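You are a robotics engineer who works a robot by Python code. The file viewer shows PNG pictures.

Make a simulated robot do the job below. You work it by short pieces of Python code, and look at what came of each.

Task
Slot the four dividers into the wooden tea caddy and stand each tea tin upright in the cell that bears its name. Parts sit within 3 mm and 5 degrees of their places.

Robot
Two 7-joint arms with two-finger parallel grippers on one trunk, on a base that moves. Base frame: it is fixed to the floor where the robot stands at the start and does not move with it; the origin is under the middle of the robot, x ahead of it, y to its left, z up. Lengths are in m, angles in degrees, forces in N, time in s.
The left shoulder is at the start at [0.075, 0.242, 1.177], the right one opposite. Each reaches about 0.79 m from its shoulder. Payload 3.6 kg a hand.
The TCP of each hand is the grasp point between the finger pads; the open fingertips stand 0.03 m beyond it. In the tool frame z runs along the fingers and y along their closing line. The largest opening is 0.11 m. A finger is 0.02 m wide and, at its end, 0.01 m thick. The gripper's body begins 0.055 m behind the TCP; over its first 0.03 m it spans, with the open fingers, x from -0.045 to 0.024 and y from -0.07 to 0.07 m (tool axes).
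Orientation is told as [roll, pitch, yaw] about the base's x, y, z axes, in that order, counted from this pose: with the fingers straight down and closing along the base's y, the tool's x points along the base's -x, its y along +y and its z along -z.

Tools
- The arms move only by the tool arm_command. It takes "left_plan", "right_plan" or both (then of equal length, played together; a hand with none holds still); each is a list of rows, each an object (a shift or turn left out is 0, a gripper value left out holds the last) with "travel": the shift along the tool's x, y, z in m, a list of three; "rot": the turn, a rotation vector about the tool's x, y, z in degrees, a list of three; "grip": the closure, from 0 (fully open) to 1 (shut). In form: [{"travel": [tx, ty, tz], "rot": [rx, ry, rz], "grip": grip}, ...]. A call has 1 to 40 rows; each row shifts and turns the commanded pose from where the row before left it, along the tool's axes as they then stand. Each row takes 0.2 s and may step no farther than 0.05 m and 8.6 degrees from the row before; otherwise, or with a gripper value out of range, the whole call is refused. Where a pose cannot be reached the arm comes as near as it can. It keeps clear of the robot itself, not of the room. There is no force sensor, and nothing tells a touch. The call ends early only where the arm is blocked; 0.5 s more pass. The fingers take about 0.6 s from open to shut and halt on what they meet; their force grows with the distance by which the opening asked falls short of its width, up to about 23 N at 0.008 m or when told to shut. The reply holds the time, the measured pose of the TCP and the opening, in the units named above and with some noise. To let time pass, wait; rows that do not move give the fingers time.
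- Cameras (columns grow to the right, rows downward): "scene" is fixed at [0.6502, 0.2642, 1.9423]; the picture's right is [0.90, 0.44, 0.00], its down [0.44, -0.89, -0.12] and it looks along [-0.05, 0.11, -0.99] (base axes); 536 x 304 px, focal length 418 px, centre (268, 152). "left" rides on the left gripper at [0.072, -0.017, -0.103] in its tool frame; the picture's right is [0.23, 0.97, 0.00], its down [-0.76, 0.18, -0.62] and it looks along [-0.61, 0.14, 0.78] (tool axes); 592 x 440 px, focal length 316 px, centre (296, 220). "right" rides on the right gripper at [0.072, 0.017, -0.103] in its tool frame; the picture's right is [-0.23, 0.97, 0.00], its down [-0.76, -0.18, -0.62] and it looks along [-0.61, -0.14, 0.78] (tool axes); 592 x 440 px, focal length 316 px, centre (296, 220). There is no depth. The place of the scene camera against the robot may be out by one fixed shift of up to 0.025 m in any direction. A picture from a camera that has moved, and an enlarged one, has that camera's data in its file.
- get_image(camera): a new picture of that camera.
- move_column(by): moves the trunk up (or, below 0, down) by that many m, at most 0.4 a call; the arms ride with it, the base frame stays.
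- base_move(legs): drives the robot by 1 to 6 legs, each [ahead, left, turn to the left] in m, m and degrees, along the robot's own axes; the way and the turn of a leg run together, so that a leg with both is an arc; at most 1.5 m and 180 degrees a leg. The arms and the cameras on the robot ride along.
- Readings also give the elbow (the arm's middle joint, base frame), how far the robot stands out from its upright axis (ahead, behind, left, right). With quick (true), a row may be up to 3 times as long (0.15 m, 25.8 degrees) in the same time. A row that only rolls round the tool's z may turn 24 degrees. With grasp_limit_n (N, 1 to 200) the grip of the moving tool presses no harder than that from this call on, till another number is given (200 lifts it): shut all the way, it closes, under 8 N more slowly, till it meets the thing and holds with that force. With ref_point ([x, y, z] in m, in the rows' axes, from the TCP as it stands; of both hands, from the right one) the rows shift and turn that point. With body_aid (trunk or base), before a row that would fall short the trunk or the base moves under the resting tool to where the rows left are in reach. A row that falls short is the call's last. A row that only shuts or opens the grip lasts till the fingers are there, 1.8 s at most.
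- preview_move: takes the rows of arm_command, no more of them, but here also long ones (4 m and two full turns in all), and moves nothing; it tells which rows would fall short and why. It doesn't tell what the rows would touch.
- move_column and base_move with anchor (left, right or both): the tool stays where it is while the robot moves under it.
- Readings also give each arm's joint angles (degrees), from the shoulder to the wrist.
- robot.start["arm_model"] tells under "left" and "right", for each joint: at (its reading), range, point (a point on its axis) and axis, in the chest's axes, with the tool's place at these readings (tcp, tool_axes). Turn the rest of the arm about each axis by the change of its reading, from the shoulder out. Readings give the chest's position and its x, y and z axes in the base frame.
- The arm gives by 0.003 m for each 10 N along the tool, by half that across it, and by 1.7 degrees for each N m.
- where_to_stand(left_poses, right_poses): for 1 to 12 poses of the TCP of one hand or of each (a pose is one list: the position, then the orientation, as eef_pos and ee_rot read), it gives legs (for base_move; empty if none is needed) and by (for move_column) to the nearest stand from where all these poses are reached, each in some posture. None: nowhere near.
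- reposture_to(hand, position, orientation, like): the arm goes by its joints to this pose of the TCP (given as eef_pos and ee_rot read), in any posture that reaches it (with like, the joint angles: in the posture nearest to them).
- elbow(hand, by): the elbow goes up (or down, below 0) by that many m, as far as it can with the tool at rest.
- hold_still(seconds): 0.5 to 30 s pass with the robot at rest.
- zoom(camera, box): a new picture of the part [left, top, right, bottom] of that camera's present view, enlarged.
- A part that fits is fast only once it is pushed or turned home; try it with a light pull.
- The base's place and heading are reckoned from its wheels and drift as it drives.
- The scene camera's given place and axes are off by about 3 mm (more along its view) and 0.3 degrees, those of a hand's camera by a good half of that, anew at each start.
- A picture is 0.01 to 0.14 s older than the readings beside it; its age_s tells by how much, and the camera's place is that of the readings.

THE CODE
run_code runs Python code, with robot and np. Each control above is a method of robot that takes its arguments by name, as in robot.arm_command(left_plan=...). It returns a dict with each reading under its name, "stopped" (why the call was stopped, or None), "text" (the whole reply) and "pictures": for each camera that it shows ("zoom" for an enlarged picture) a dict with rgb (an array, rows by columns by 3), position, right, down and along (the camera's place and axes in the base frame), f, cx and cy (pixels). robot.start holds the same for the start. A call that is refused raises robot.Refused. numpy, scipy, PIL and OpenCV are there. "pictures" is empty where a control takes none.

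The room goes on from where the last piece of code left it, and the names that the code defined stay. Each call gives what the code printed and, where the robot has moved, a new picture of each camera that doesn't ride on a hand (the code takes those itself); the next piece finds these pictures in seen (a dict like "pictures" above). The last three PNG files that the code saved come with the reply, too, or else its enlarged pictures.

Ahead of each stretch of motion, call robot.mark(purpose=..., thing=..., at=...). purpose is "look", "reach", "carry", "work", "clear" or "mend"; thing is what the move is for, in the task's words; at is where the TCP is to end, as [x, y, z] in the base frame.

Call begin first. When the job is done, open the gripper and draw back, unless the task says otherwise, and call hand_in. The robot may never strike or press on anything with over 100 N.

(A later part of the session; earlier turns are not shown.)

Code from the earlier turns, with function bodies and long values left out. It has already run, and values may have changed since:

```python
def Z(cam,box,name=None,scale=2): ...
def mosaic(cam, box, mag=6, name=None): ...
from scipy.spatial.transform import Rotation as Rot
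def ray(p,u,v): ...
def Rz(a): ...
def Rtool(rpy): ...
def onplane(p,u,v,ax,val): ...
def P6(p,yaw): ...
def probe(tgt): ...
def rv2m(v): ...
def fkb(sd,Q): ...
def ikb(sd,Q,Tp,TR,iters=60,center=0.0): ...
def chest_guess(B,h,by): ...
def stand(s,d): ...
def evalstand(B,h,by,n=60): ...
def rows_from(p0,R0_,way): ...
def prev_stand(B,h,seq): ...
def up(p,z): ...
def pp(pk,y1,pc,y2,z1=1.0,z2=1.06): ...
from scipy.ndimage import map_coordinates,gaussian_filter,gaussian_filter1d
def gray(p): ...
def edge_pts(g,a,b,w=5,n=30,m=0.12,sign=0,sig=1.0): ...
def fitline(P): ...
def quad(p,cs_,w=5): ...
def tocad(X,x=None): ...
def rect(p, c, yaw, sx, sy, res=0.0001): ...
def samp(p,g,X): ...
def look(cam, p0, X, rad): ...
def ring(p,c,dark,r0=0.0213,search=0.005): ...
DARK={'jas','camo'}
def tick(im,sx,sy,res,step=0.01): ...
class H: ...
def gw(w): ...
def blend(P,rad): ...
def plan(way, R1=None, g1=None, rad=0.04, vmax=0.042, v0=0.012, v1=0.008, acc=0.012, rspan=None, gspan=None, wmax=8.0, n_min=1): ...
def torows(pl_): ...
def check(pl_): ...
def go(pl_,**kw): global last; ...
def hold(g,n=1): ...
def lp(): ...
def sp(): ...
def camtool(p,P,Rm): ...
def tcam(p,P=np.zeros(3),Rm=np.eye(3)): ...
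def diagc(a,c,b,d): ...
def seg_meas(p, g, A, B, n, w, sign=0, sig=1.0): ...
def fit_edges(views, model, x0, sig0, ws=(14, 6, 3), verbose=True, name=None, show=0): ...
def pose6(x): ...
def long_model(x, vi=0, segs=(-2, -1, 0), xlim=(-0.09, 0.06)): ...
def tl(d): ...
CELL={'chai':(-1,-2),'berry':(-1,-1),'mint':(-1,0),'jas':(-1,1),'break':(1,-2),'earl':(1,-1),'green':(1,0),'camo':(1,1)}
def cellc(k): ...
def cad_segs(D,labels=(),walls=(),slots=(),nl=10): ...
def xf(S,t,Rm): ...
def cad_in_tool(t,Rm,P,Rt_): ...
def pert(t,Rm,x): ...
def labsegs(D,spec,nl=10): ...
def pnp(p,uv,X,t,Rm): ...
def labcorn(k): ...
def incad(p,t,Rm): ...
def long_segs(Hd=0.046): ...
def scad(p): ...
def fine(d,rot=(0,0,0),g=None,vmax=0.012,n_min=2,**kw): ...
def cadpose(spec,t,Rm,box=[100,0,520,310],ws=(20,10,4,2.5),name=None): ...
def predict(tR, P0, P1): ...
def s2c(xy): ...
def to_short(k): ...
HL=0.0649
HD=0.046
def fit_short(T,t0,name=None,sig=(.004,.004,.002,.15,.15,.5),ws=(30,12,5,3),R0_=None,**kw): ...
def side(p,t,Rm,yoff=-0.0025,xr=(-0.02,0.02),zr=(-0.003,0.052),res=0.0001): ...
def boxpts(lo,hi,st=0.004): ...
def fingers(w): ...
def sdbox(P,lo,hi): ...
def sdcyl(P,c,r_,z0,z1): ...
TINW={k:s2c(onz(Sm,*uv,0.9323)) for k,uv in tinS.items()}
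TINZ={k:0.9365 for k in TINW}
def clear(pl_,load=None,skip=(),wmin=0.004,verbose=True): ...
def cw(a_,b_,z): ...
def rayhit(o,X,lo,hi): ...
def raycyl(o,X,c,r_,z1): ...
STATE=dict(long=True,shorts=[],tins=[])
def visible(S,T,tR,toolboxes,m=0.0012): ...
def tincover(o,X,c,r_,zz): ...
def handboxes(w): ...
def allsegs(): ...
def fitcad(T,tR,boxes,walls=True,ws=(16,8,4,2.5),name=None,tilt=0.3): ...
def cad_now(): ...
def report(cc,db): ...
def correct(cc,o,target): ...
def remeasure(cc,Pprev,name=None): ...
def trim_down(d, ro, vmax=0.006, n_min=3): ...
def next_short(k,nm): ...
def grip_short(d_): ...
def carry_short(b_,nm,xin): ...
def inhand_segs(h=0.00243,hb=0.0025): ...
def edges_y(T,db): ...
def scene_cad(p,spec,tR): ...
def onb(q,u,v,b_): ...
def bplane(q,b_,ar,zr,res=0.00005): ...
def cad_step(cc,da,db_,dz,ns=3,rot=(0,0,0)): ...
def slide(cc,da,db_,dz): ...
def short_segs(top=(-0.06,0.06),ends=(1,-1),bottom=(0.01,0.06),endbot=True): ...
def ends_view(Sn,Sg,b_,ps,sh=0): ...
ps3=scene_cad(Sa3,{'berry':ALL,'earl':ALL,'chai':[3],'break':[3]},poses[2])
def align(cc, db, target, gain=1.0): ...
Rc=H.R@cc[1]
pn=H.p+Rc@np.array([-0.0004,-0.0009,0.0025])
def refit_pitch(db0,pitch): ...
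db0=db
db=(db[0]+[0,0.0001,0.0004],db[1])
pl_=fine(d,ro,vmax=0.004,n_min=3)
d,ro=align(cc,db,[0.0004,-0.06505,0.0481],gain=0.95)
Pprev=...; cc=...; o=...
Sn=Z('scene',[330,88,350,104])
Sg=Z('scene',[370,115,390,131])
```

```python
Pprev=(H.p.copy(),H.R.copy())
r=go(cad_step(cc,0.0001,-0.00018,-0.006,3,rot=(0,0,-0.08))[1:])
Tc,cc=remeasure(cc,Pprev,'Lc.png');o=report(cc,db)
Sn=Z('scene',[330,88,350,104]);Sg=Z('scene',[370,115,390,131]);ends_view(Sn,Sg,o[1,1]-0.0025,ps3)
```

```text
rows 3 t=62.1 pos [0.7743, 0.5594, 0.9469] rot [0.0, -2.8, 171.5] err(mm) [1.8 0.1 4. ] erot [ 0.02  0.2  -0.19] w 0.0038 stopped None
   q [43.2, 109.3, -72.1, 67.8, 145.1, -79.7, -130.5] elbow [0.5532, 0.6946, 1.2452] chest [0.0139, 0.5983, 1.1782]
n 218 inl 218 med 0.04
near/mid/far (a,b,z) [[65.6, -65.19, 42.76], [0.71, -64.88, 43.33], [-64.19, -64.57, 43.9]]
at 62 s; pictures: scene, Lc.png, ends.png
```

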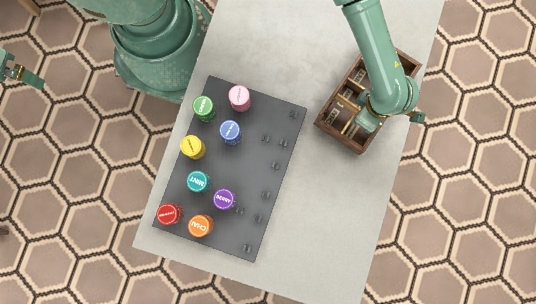

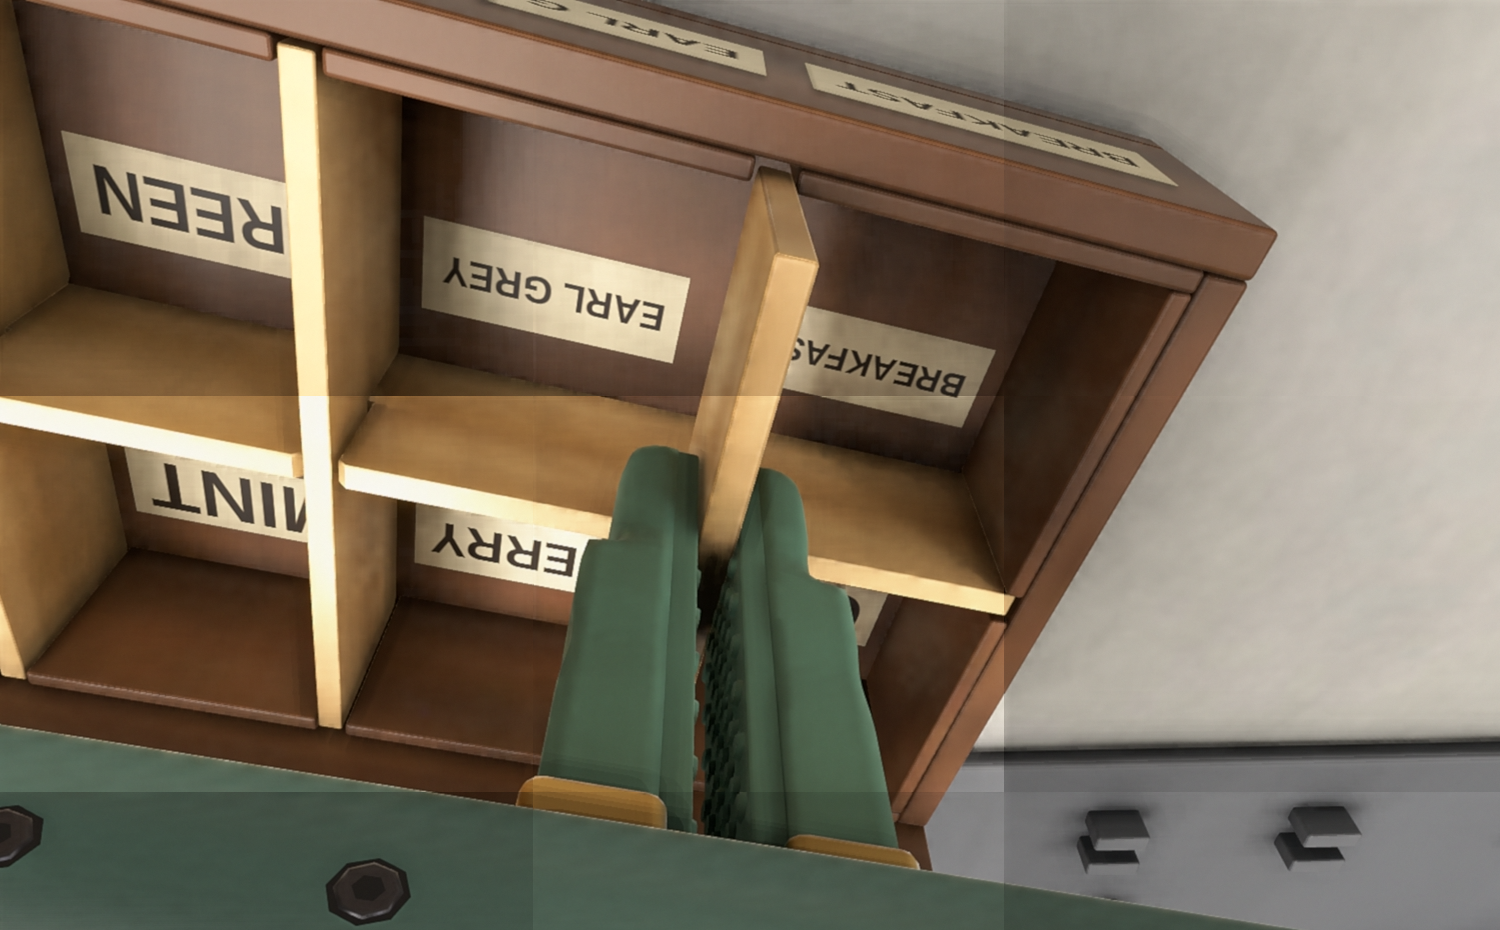

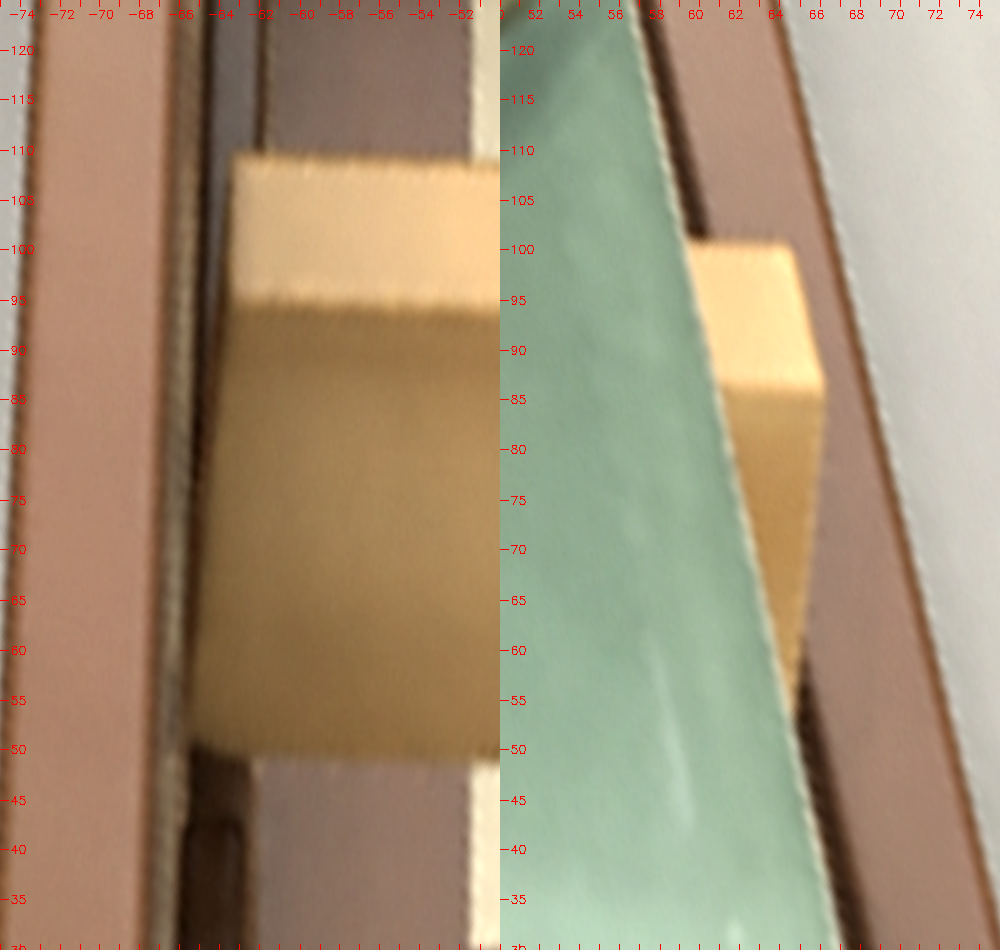

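```python
Rc=H.R@cc[1];pn=H.p+Rc@np.array([0.0009,-0.00055,0.0028])
robot.mark(purpose='mend',thing='third short divider',at=pn.round(4).tolist())
Pprev=(H.p.copy(),H.R.copy());Rn=H.R@rv2m(np.radians([0,0,-0.25]))
r=go([(H.p+Rc@np.array([0.0004,-0.0001,0.0026]),H.R,H.g),(pn,Rn,H.g)])
Tc,cc=remeasure(cc,Pprev,'Lc.png')
db=refit_pitch(db0,-0.4);o=report(cc,db)
Sn=Z('scene',[330,88,350,104]);Sg=Z('scene',[370,115,390,131]);ends_view(Sn,Sg,-0.065-0.0025,ps3)
```

```text
rows 2 t=62.8 pos [0.7744, 0.5591, 0.9465] rot [0.0, -2.6, 172.0] err(mm) [1.1 0.4 0.7] erot [-0.02  0.    0.06] w 0.0038 stopped None
   q [43.2, 109.4, -72.2, 68.1, 144.9, -79.2, -130.0] elbow [0.5503, 0.694, 1.2438] chest [0.014, 0.5982, 1.1781]
n 218 inl 218 med 0.05
n 140 inl 89 med 0.49
divider in tool [-19.9   -0.62   3.7 ] [-0.21 -0.71  0.02]
near/mid/far (a,b,z) [[63.72, -65.1, 39.44], [-1.08, -65.34, 42.97], [-65.89, -65.59, 46.5]]
at 63 s; pictures: scene, Lc.png, ends.png
```

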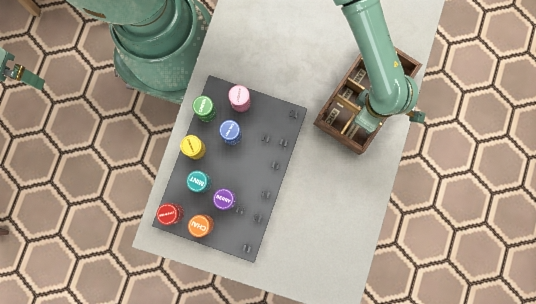

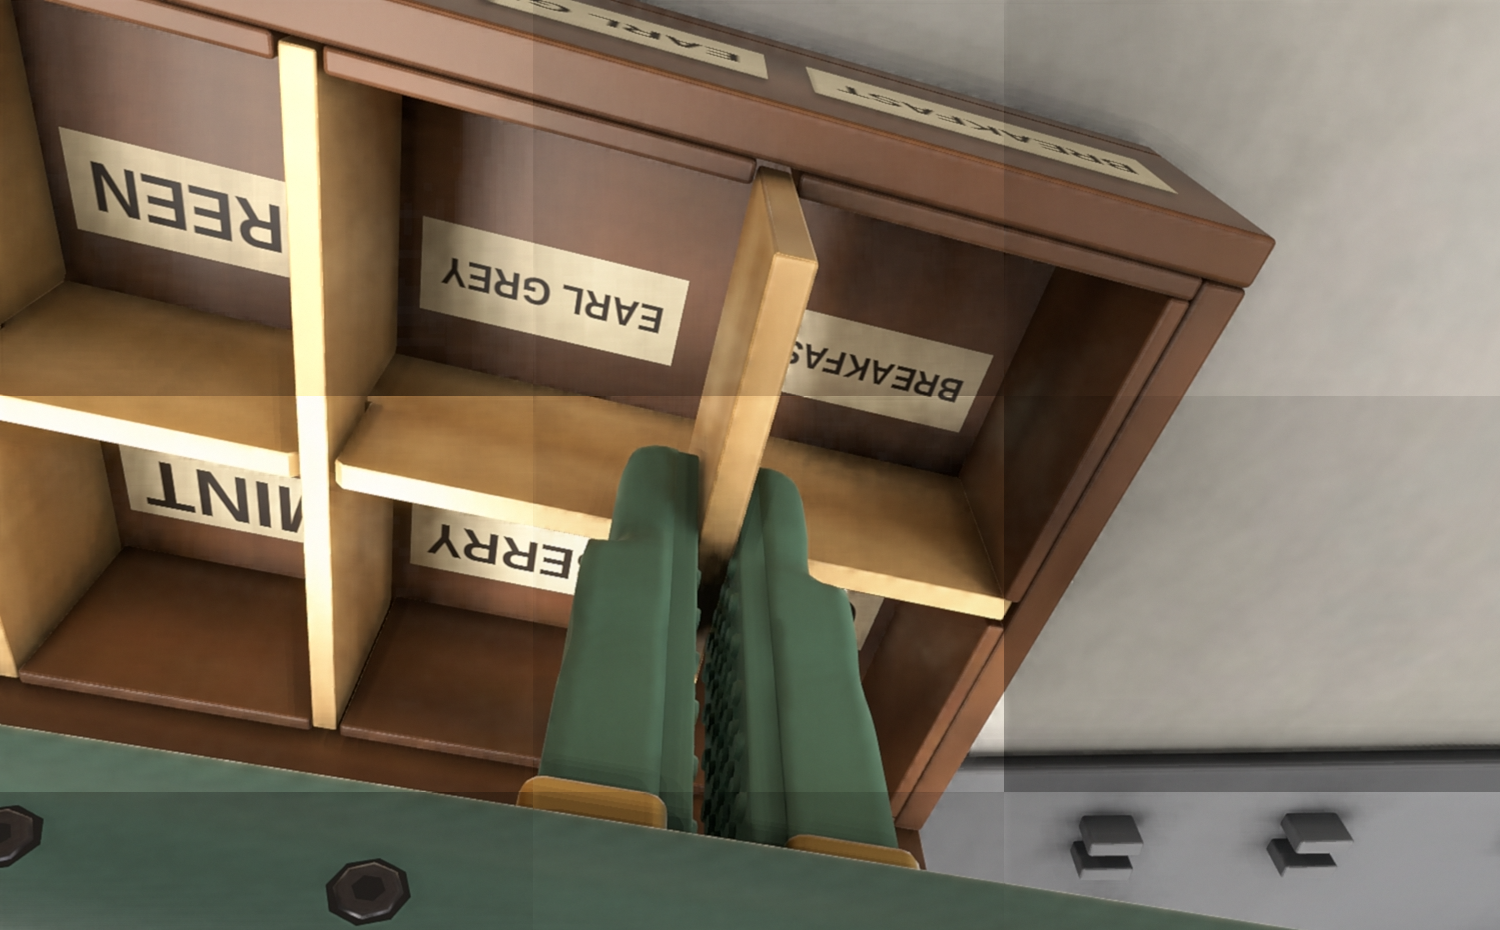

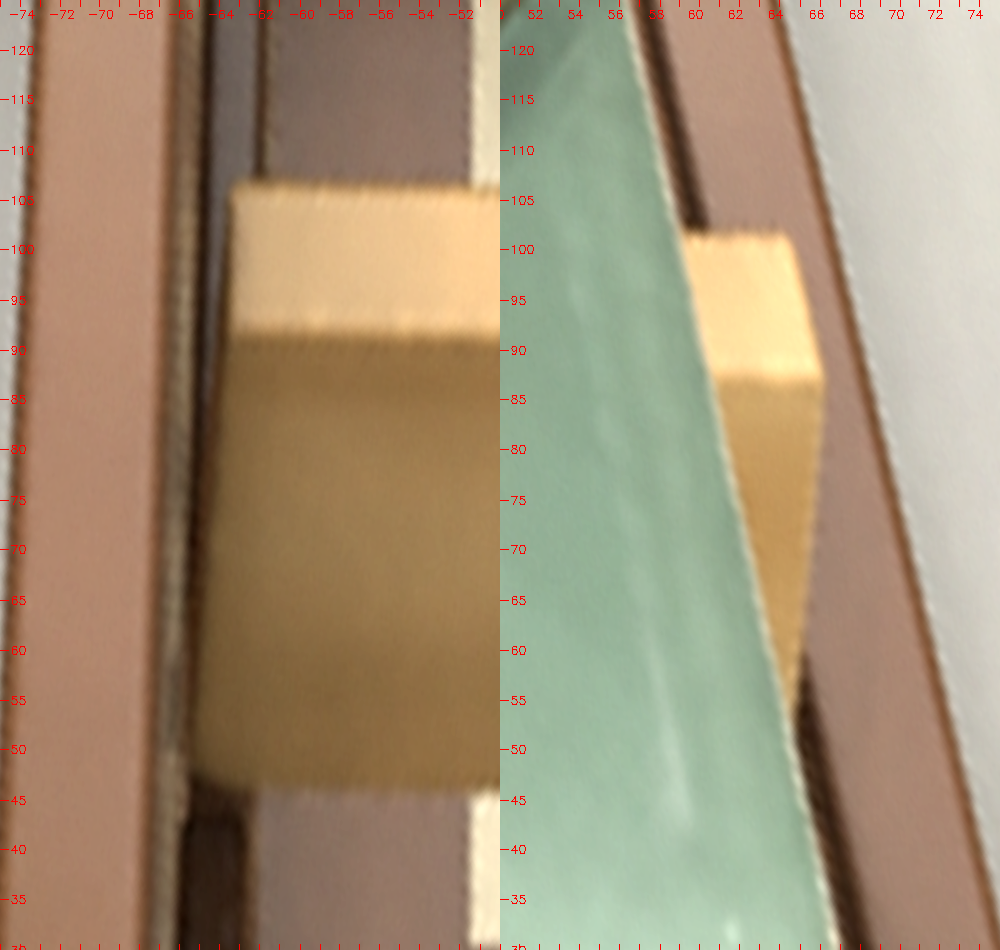

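```python
Rc=H.R@cc[1];piv=db[0]+db[1]@np.array([HL,0,HD]);Pw=H.p+H.R@piv
pl_=[]
for f,da,dz in((0,0.0007,0),(0.3,0.0008,0),(0.65,0.0008,0),(1,0.0008,-0.0005)):
    Rn=H.R@rv2m(np.radians([0,2.5*f,0]));pl_.append((Pw+Rc@np.array([da,0.0001,dz])-Rn@piv,Rn,H.g))
robot.mark(purpose='carry',thing='third short divider',at=(H.p-[0,0,0.043]).round(4).tolist())
Pprev=(H.p.copy(),H.R.copy())
r=go(pl_)
Tc,cc=remeasure(cc,Pprev,'Lc.png')
db=refit_pitch(db0,-0.4);o=report(cc,db)
Sn=Z('scene',[330,88,350,104]);Sg=Z('scene',[370,115,390,131]);ends_view(Sn,Sg,-0.065-0.0025,ps3)
```

```text
rows 4 t=64.1 pos [0.7716, 0.5592, 0.9451] rot [0.0, -0.4, 172.1] err(mm) [-0.3  0.2  1.7] erot [0.02 0.3  0.16] w 0.0038 stopped None
   q [43.5, 111.0, -73.4, 71.5, 142.3, -74.8, -129.8] elbow [0.5468, 0.7009, 1.2541] chest [0.0139, 0.5977, 1.1801]
n 225 inl 225 med 0.05
n 135 inl 117 med 0.33
divider in tool [-19.38  -0.92   2.55] [-0.39  0.14 -0.02]
near/mid/far (a,b,z) [[65.61, -64.34, 42.23], [0.71, -64.68, 42.31], [-64.19, -65.02, 42.39]]
at 64 s; pictures: scene, Lc.png, ends.png
```

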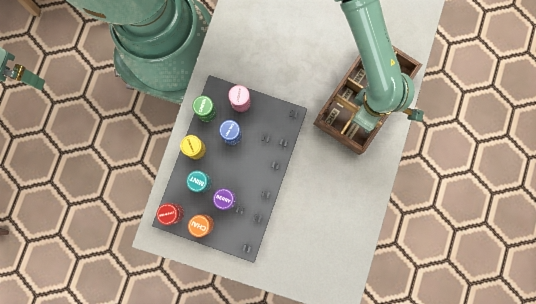

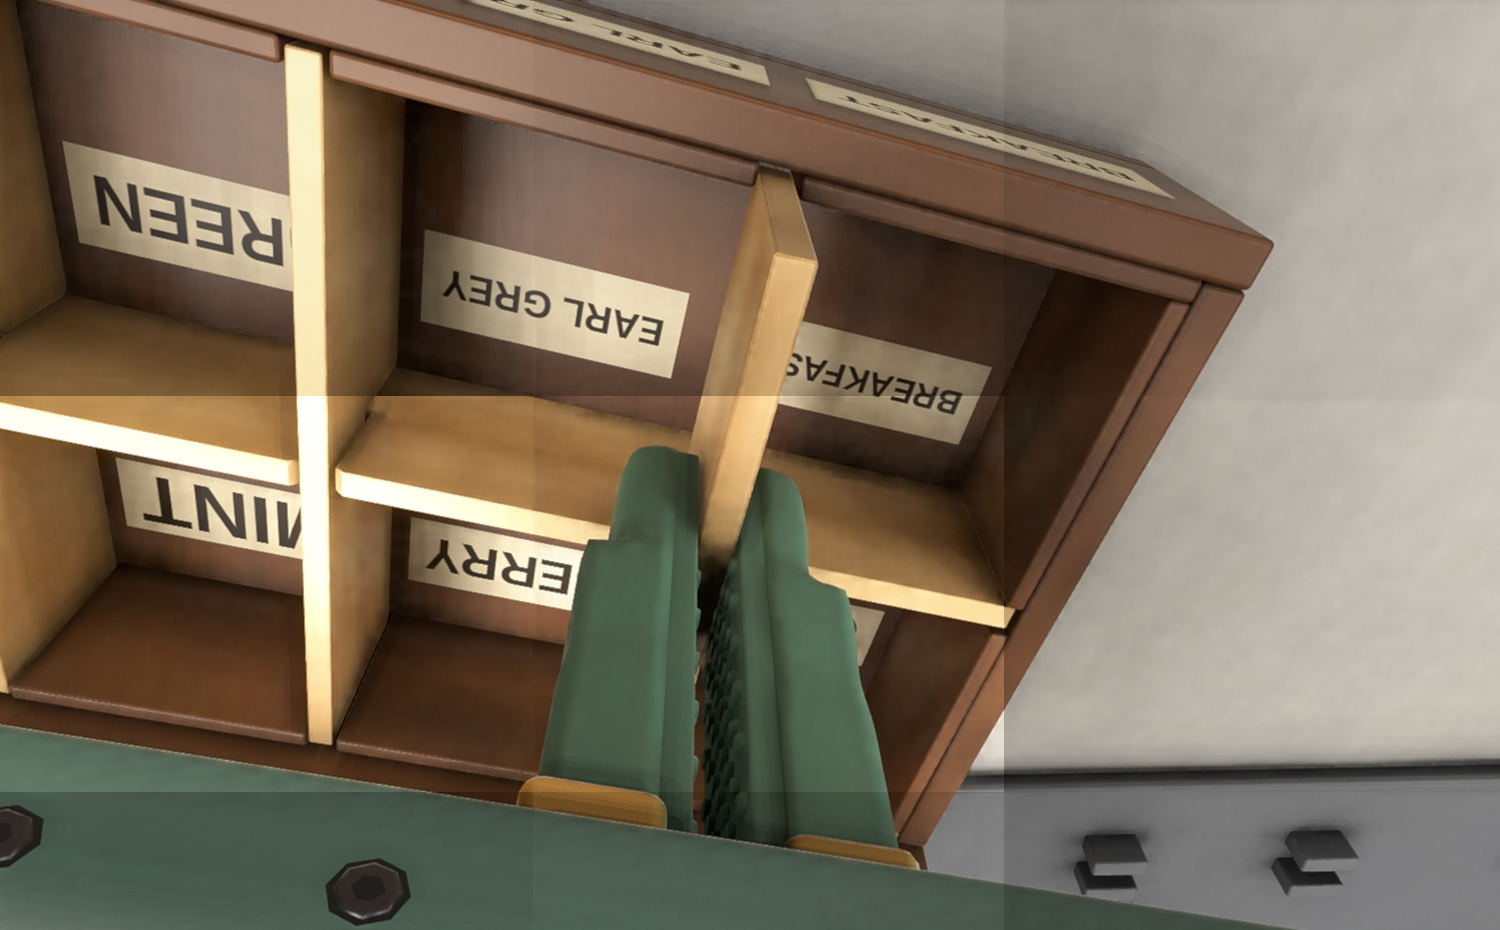

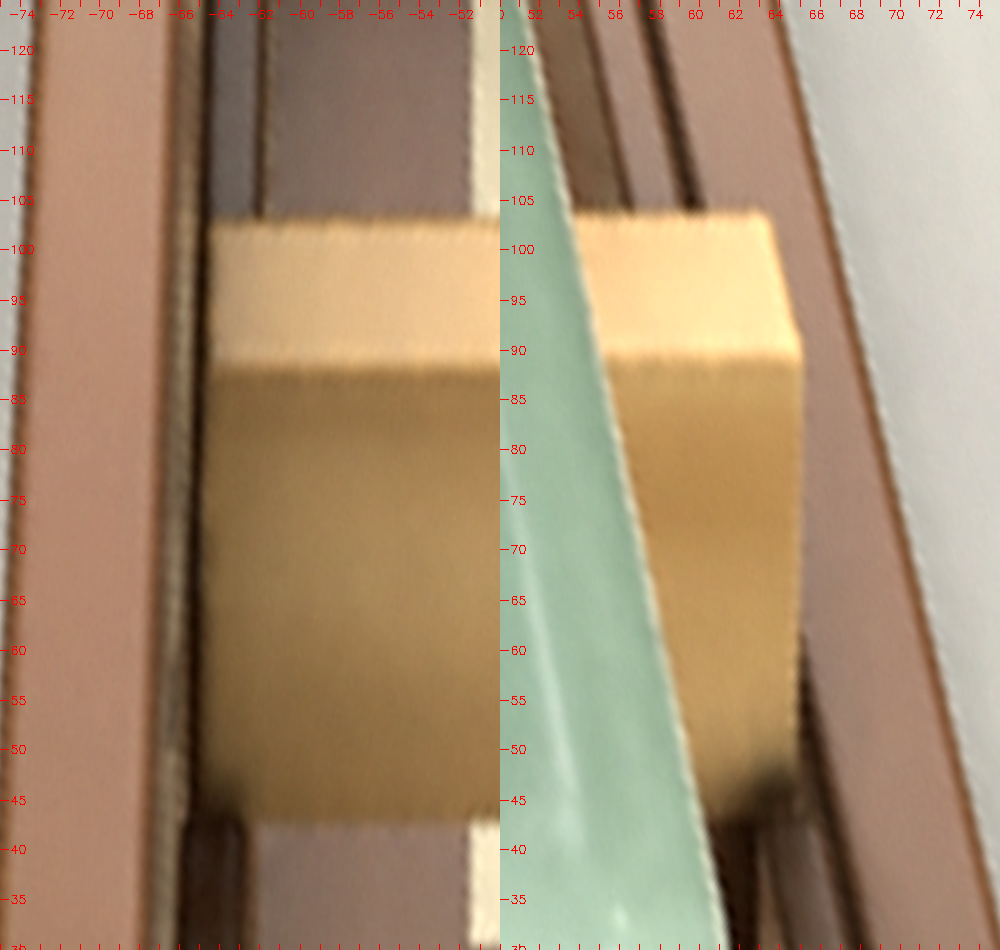

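```python
pl_=slide(cc,0.0,-0.0003,-0.0432);clear(pl_)
Pprev=(H.p.copy(),H.R.copy())
r=go(pl_)
Tc,cc=remeasure(cc,Pprev,'Lc.png');o=report(cc,db)
Sc2=mosaic('scene',[320,75,410,145],10,'Sc2.png')
```

```text
clearances: fing-box -24.9@5 | rows 6
rows 6 t=65.5 pos [0.773, 0.5592, 0.9036] rot [-0.2, 0.1, 172.2] err(mm) [1.1 0.7 3.4] erot [ 0.15 -0.23  0.26] w 0.0038 stopped None
   q [43.8, 107.0, -78.0, 69.8, 140.4, -68.4, -132.1] elbow [0.5527, 0.6908, 1.2304] chest [0.0135, 0.5978, 1.1801]
n 158 inl 158 med 0.04
near/mid/far (a,b,z) [[66.46, -64.36, 1.11], [1.57, -64.69, 0.7], [-63.33, -65.01, 0.29]]
at 66 s; pictures: scene, Lc.png, Sc2.png
```

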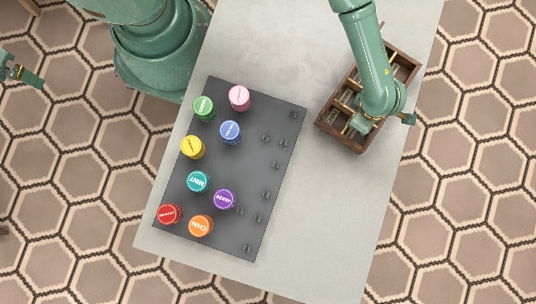

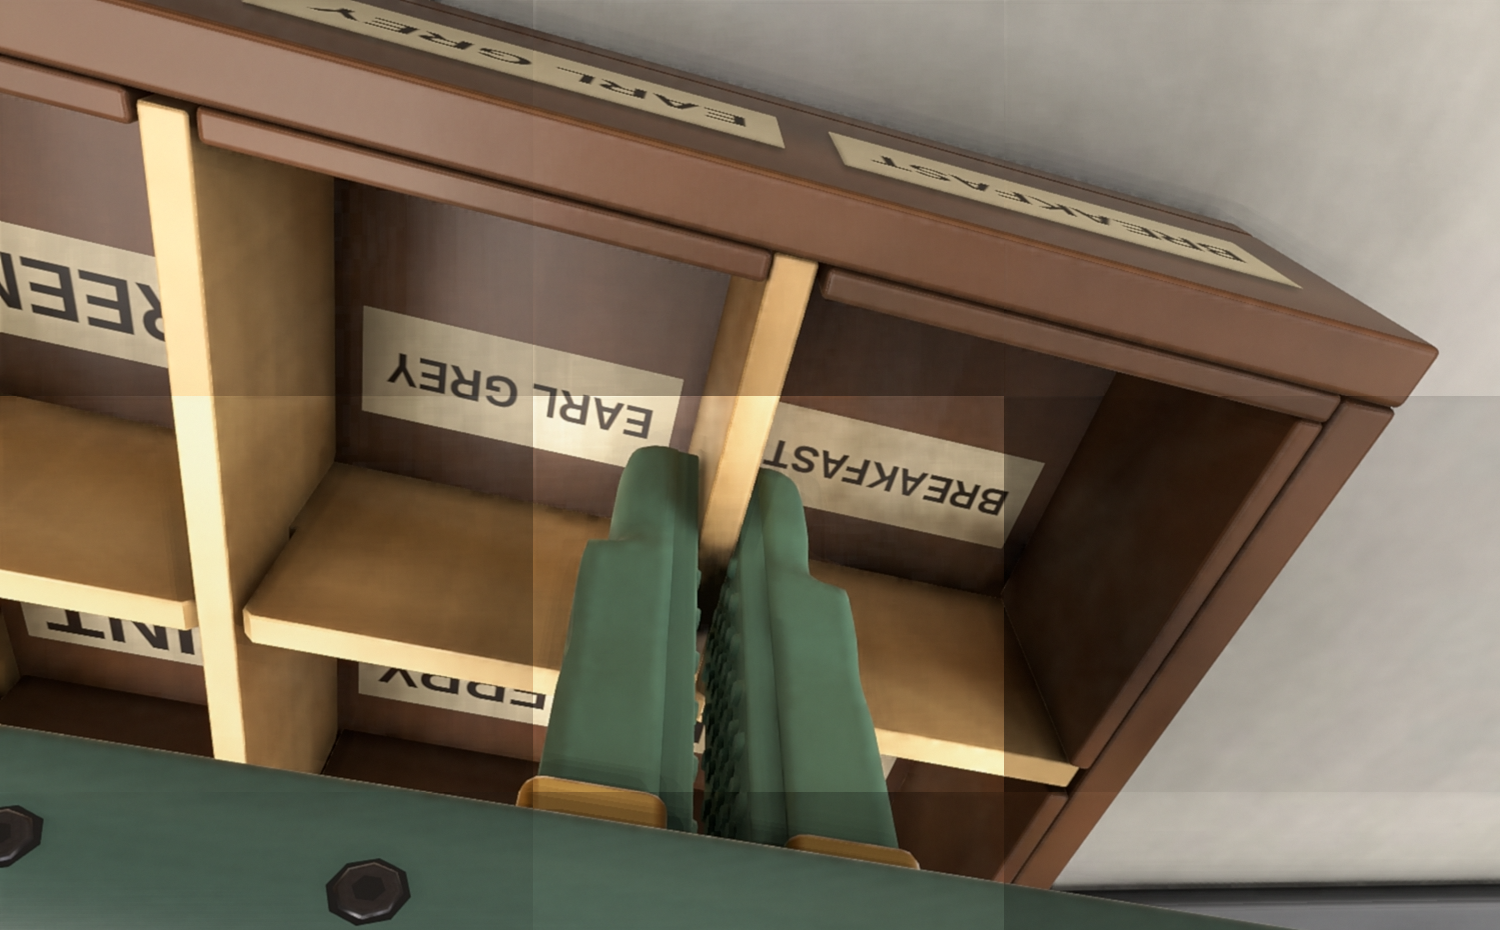

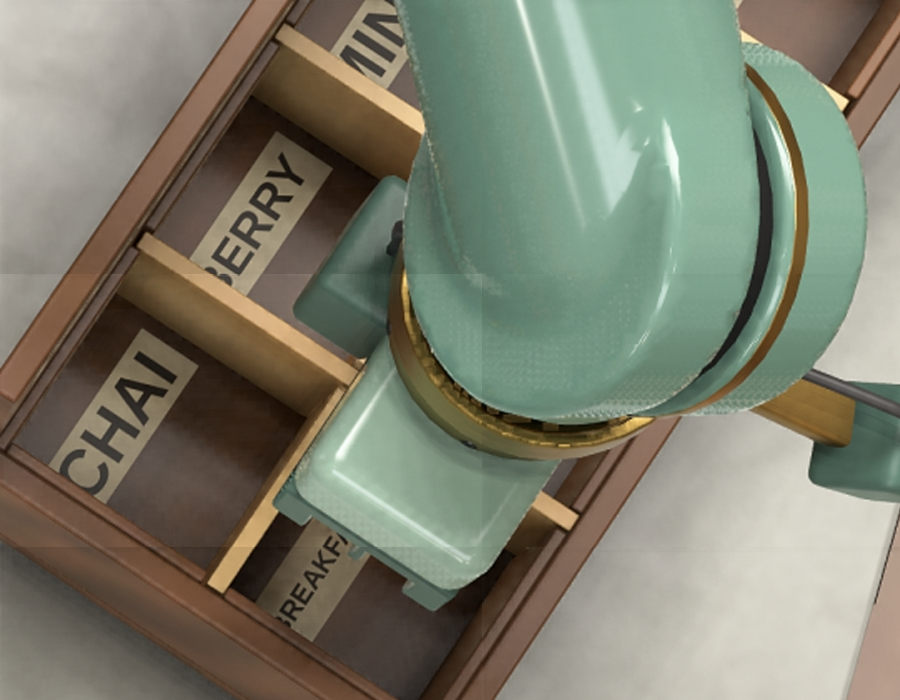

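```python
print('caddy now',H.p+H.R@cc[0],np.degrees(Rot.from_matrix(H.R@cc[1]).as_rotvec()))
STATE['shorts']=[0.065,0.0,-0.065]
ORDER=['camo','green','earl','break','chai','berry','mint','jas']
NAME={'camo':'CAMOMILE tin','green':'GREEN tin','earl':'EARL GREY tin','break':'BREAKFAST tin','chai':'CHAI tin','berry':'BERRY tin','mint':'MINT tin','jas':'JASMINE tin'}
YAW={k:(-143.2 if CELL[k][0]>0 else -158.2) for k in ORDER}
INH={k:np.array([-0.0007 if CELL[k][0]>0 else -0.0047,-0.0008,0.006]) for k in ORDER}
def tcp_for(k,xy,ztop):
    Rm=Rtool([0,0,YAW[k]]);return np.r_[xy[:2],ztop]-Rm@INH[k],Rm
for k in ORDER:
    g,Rm=tcp_for(k,TINW[k],0.9365);c=cellc(k);p,_=tcp_for(k,cw(c[0],c[1],0),0.9385)
    seq=[(np.array(up(H.p,1.03)),H.R),(np.array(up(g,1.03)),Rm),(g,Rm),(np.array(up(g,1.05)),Rm),((g+p)/2*[1,1,0]+[0,0,1.085],Rm),(np.array(up(p,1.085)),Rm),(p,Rm),(np.array(up(p,1.02)),Rm)]
    print(k,g,p,robot.preview_move(left_plan=rows_from(H.p,H.R,seq))['text'])
```

```text
caddy now [0.7606 0.6261 0.8505] [-0.3996  0.3549 -8.3256]
camo [0.426  0.3001 0.9425] [0.8088 0.7159 0.9445] every row is in reach
green [0.4063 0.4001 0.9425] [0.7995 0.6516 0.9445] every row is in reach
earl [0.4926 0.3752 0.9425] [0.7903 0.5873 0.9445] every row is in reach
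break [0.4511 0.1299 0.9425] [0.781  0.5229 0.9445] every row is in reach
chai [0.5352 0.1399 0.9425] [0.7203 0.5334 0.9445] every row is in reach
berry [0.5585 0.222  0.9425] [0.7296 0.5978 0.9445] every row is in reach
mint [0.4823 0.2316 0.9425] [0.7388 0.6621 0.9445] every row is in reach
jas [0.4776 0.4639 0.9425] [0.7481 0.7264 0.9445] every row is in reach
at 66 s; pictures: scene
```

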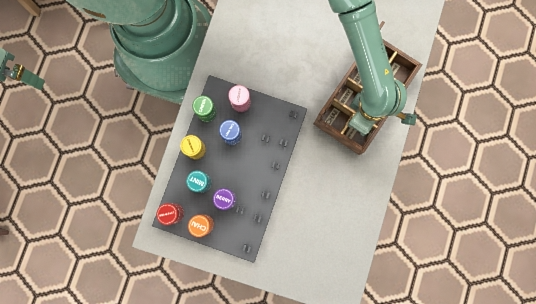

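```python
CADW=(np.array([0.7612,0.6252,0.8512]),Rz(-8.25))
def reach_tin(k,zc=1.03,wopen=0.074):
    g,Rm=tcp_for(k,TINW[k],0.9365);pre=g+[0,0,0.036]
    pl_=plan([up(H.p,zc),up(pre,1.02),pre],Rm,gw(wopen),rad=[0.045,0.045],rspan=(0.085,0.05),gspan=(0.11,0.05),v0=0.010,v1=0.005)
    return g,pl_
def fit_tin(T,c0,k,search=0.005):
    # ring centre in the tool frame; the depth follows from the ring's known radius
    g=gaussian_filter(gray(T),0.6);c,rr,n,e=ring(T,c0,k in DARK,r0=0.0213,search=search)
    s_=RING/rr;c2=T['position']+(c-T['position'])*s_
    print(k,'ring',(c2*1000).round(2),'r',round(rr*1000,2),'n',n,'e',round(e,3));return c2
RING=0.0213
robot.mark(purpose='clear',thing='third short divider',at=[float(H.p[0]),float(H.p[1]),1.0])
go(hold(gw(0.018)))
g,pl_=reach_tin('camo');clear(pl_)
robot.mark(purpose='reach',thing=NAME['camo'],at=g.round(4).tolist())
go(pl_)
Tt=tcam(mosaic('left',[100,0,500,310],3,'Lt.png'));c=fit_tin(Tt,INH['camo']+[0,0,0.036],'camo')
Sa4=mosaic('scene',[305,15,430,162],6,'Sa4.png')
```

```text
rows 1 t=66.1 pos [0.7734, 0.5592, 0.9018] rot [-0.2, 0.0, 172.2] err(mm) [1.5 0.7 1.6] erot [ 0.16 -0.13  0.26] w 0.0181 stopped None
   q [43.8, 106.8, -78.1, 69.7, 140.3, -68.3, -132.2] elbow [0.555, 0.6932, 1.2315] chest [0.0138, 0.5978, 1.1801]
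clearances: fing-box -20.6@0, fing-camo 18.9@15, fing-mint 20.0@15, fing-board 25.1@6 | rows 16
rows 16 t=69.8 pos [0.4238, 0.2996, 0.9799] rot [0.1, 0.0, -143.3] err(mm) [-2.2 -0.5  1.4] erot [-0.08 -0.06 -0.1 ] w 0.074 stopped None
   q [-21.5, 133.3, 7.0, 118.7, 129.7, -57.2, -12.2] elbow [0.4987, 0.514, 1.3486] chest [0.0132, 0.598, 1.1818]
camo ring [ 1.52 -1.36 45.67] r 20.77 n 90 e 0.008
at 70 s; pictures: scene, Lt.png, Sa4.png
```

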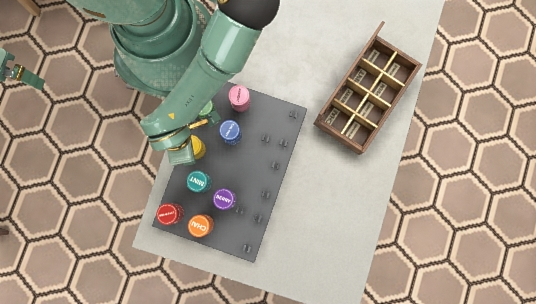

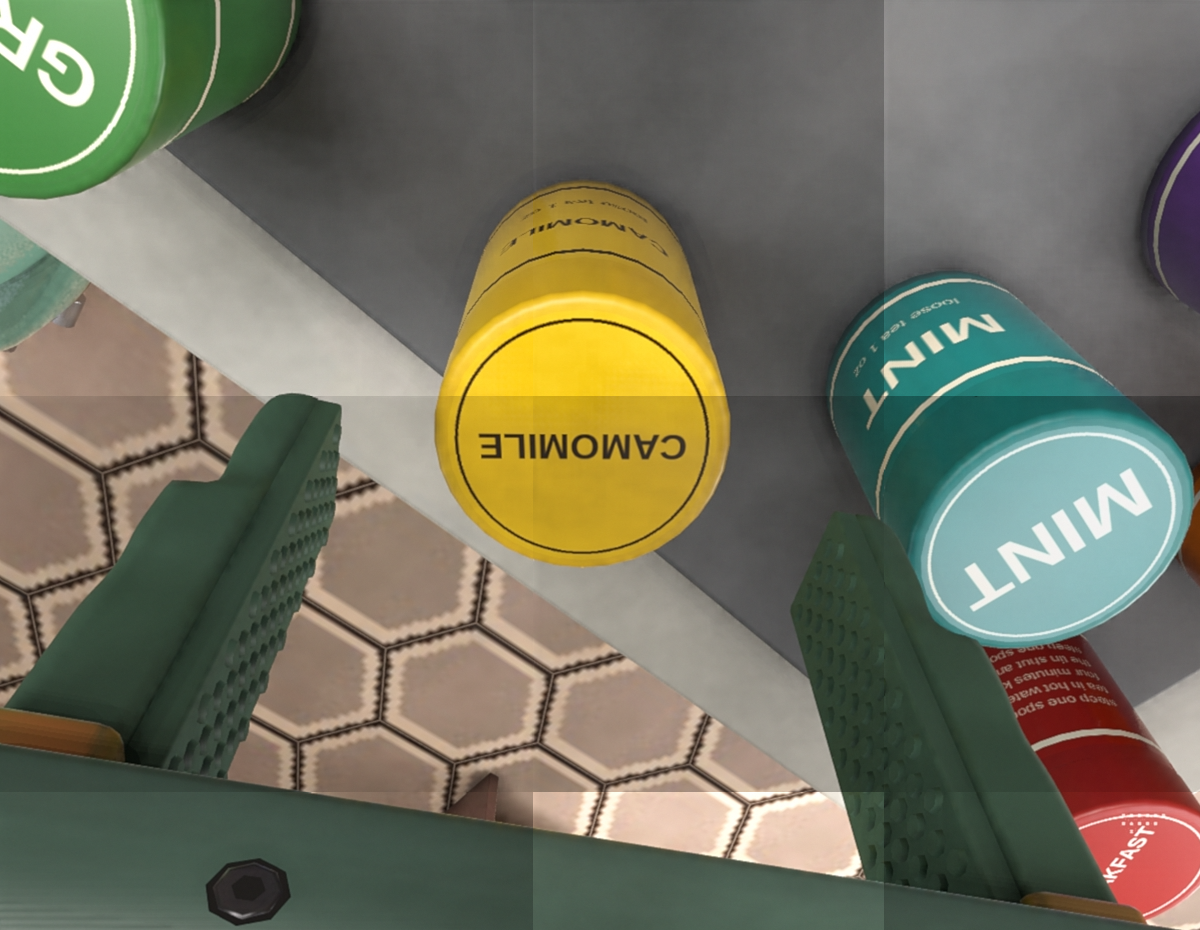

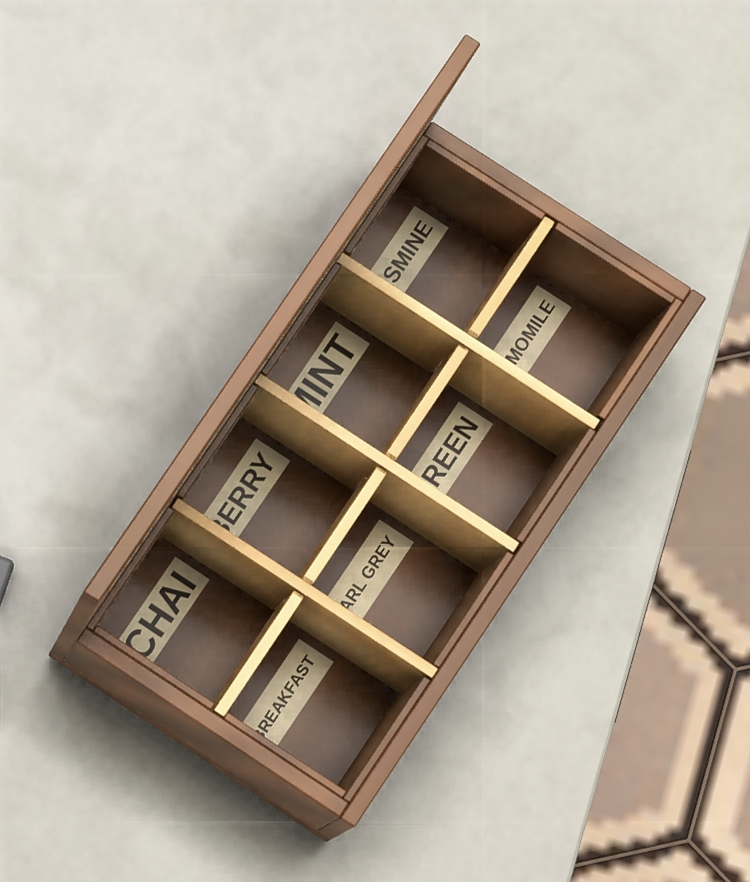

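```python
RING=0.02135;c=fit_tin(Tt,INH['camo']+[0,0,0.04],'camo')
def raydist(T,u,v,c):
    o,d=ray(T,u,v);n=np.array([-d[1],d[0]]);n/=np.linalg.norm(n);return abs((c[:2]-o[:2])@n)
print('R',raydist(Tt,462,320,c),raydist(Tt,712,325,c),raydist(Tt,478,262,c),raydist(Tt,696,262,c))
o_,d_=ray(Tt,585,181)
for zz in (0.124,0.126,0.128,0.130,0.132): print(zz-c[2],np.linalg.norm(onplane(Tt,585,181,2,zz)[:2]-c[:2]))
def grip_tin(k,c):
    dd=c-INH[k];assert np.abs(dd[:2]).max()<0.007 and 0.03<dd[2]<0.045,dd
    pl_=plan([tl([dd[0],dd[1],0.016]),tl(dd)],None,gw(0.064),rad=0.01,vmax=0.02,v0=0.008,v1=0.004,acc=0.008)
    pl_+=[(pl_[-1][0],pl_[-1][1],gw(0.041))]
    clear(pl_,skip=[k]);r=go(pl_);assert 0.045<r['left_gripper_width']<0.053
    T=tcam(mosaic('left',[150,30,450,310],3,'Lg.png'));return fit_tin(T,INH[k],k,0.003)
cin=grip_tin('camo',c)
```

```text
camo ring [ 1.34 -1.33 46.03] r 21.35 n 90 e 0.008
R 0.02509568082292131 0.02642175916146356 0.025361831367545128 0.02699337352575431
0.07797264743242081 0.024863622891553572
0.07997264743242082 0.024445036965585327
0.08197264743242082 0.024026451949768192
0.08397264743242082 0.02360786789251514
0.08597264743242082 0.023189284845734588
clearances: fing-mint 14.3@3, fing-green 28.3@3 | rows 5
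rows 5 t=71.5 pos [0.4276, 0.3019, 0.9387] rot [-0.2, 0.1, -143.2] err(mm) [0.2 0.2 0.2] erot [0.22 0.04 0.  ] w 0.0496 stopped None
   q [-28.9, 132.6, 7.4, 117.9, 122.5, -51.3, -10.9] elbow [0.5068, 0.4944, 1.3296] chest [0.0133, 0.5979, 1.1818]
camo ring [-2.15 -0.81  4.42] r 21.66 n 90 e 0.035
at 72 s; pictures: scene, Lg.png
```

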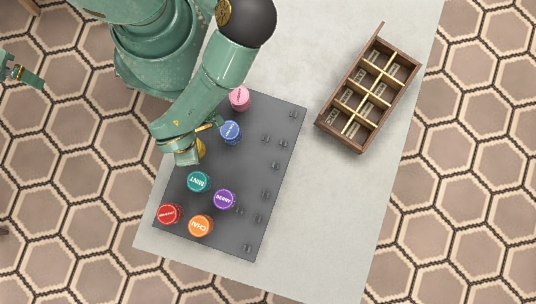

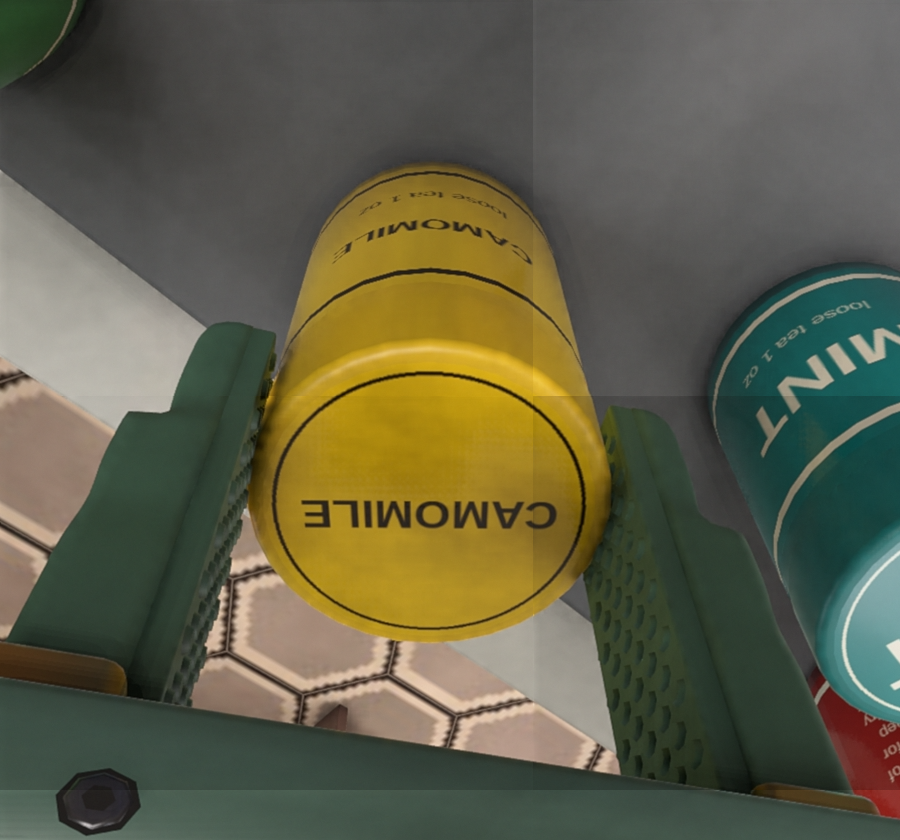

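```python
HT=0.082
for k_ in TINZ: TINZ[k_]=0.9335
def cylpts(c,r_=0.0255,h=0.083):
    an=np.radians(np.arange(0,360,8));return np.array([[c[0]+r_*np.cos(a_),c[1]+r_*np.sin(a_),c[2]+z_] for z_ in np.linspace(0,h,14) for a_ in an])
def carry_tin(k,cin,via=None,zc=1.078,off=(0,0)):
    c=cellc(k);Rm=Rtool([0,0,YAW[k]]);fin=cw(c[0]+off[0],c[1]+off[1],CADW[0][2]+HT)-Rm@cin;pre=fin+[0,0,0.0465+0.011]
    if via is None: way=[up(H.p,zc),up(pre,zc),pre];rad=[0.06,0.045]
    else: way=via[0]+[up(pre,via[2]),pre];rad=via[1]
    pl_=plan(way,Rm,None,rad=rad,rspan=(0.09,0.09),v0=0.008,v1=0.005,acc=0.011)
    o=clear(pl_,cylpts(cin),skip=[k],wmin=0.05)
    return fin,pl_,o
fin,pl_,o=carry_tin('camo',cin)
assert min(v for v,i in o.values())>0.008
robot.mark(purpose='carry',thing=NAME['camo'],at=fin.round(4).tolist())
go(pl_)
def tinboxes(cin): return handboxes(0.05)+[(cin,0.0285,(cin[2]-0.002,cin[2]+0.085))]
Tc=tcam(mosaic('left',[0,0,592,310],2.5))
cc=fitcad(Tc,cad_now(),tinboxes(cin),walls=True,ws=(20,10,4,2.5),name='fit.png')
cin=fit_tin(Tc,cin,'camo',0.002)
def tin_report(k,cc,cin):
    t_=cc[1].T@(cin-cc[0])-cellc(k)-[0.0002,0,HT];print(k,'offset from its place (a,b,z) mm',(t_*1000).round(2));return t_
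t_=tin_report('camo',cc,cin)
```

```text
clearances: load-box 10.0@20, load-board 15.9@12, fing-mint 23.2@0 | rows 21
rows 21 t=76.1 pos [0.8095, 0.7196, 0.9956] rot [0.1, 0.0, -143.2] err(mm) [-0.1  1.9  0.5] erot [-0.08 -0.06 -0.  ] w 0.0496 stopped None
   q [74.7, 117.8, -90.2, 52.7, 141.2, -95.7, -99.9] elbow [0.5276, 0.7642, 1.2252] chest [0.0135, 0.5981, 1.1815]
n 117 inl 107 med 0.12
camo ring [-2.   -0.81  4.34] r 21.37 n 90 e 0.025
camo offset from its place (a,b,z) mm [-0.45 -3.42 55.24]
at 76 s; pictures: scene, fit.png
```

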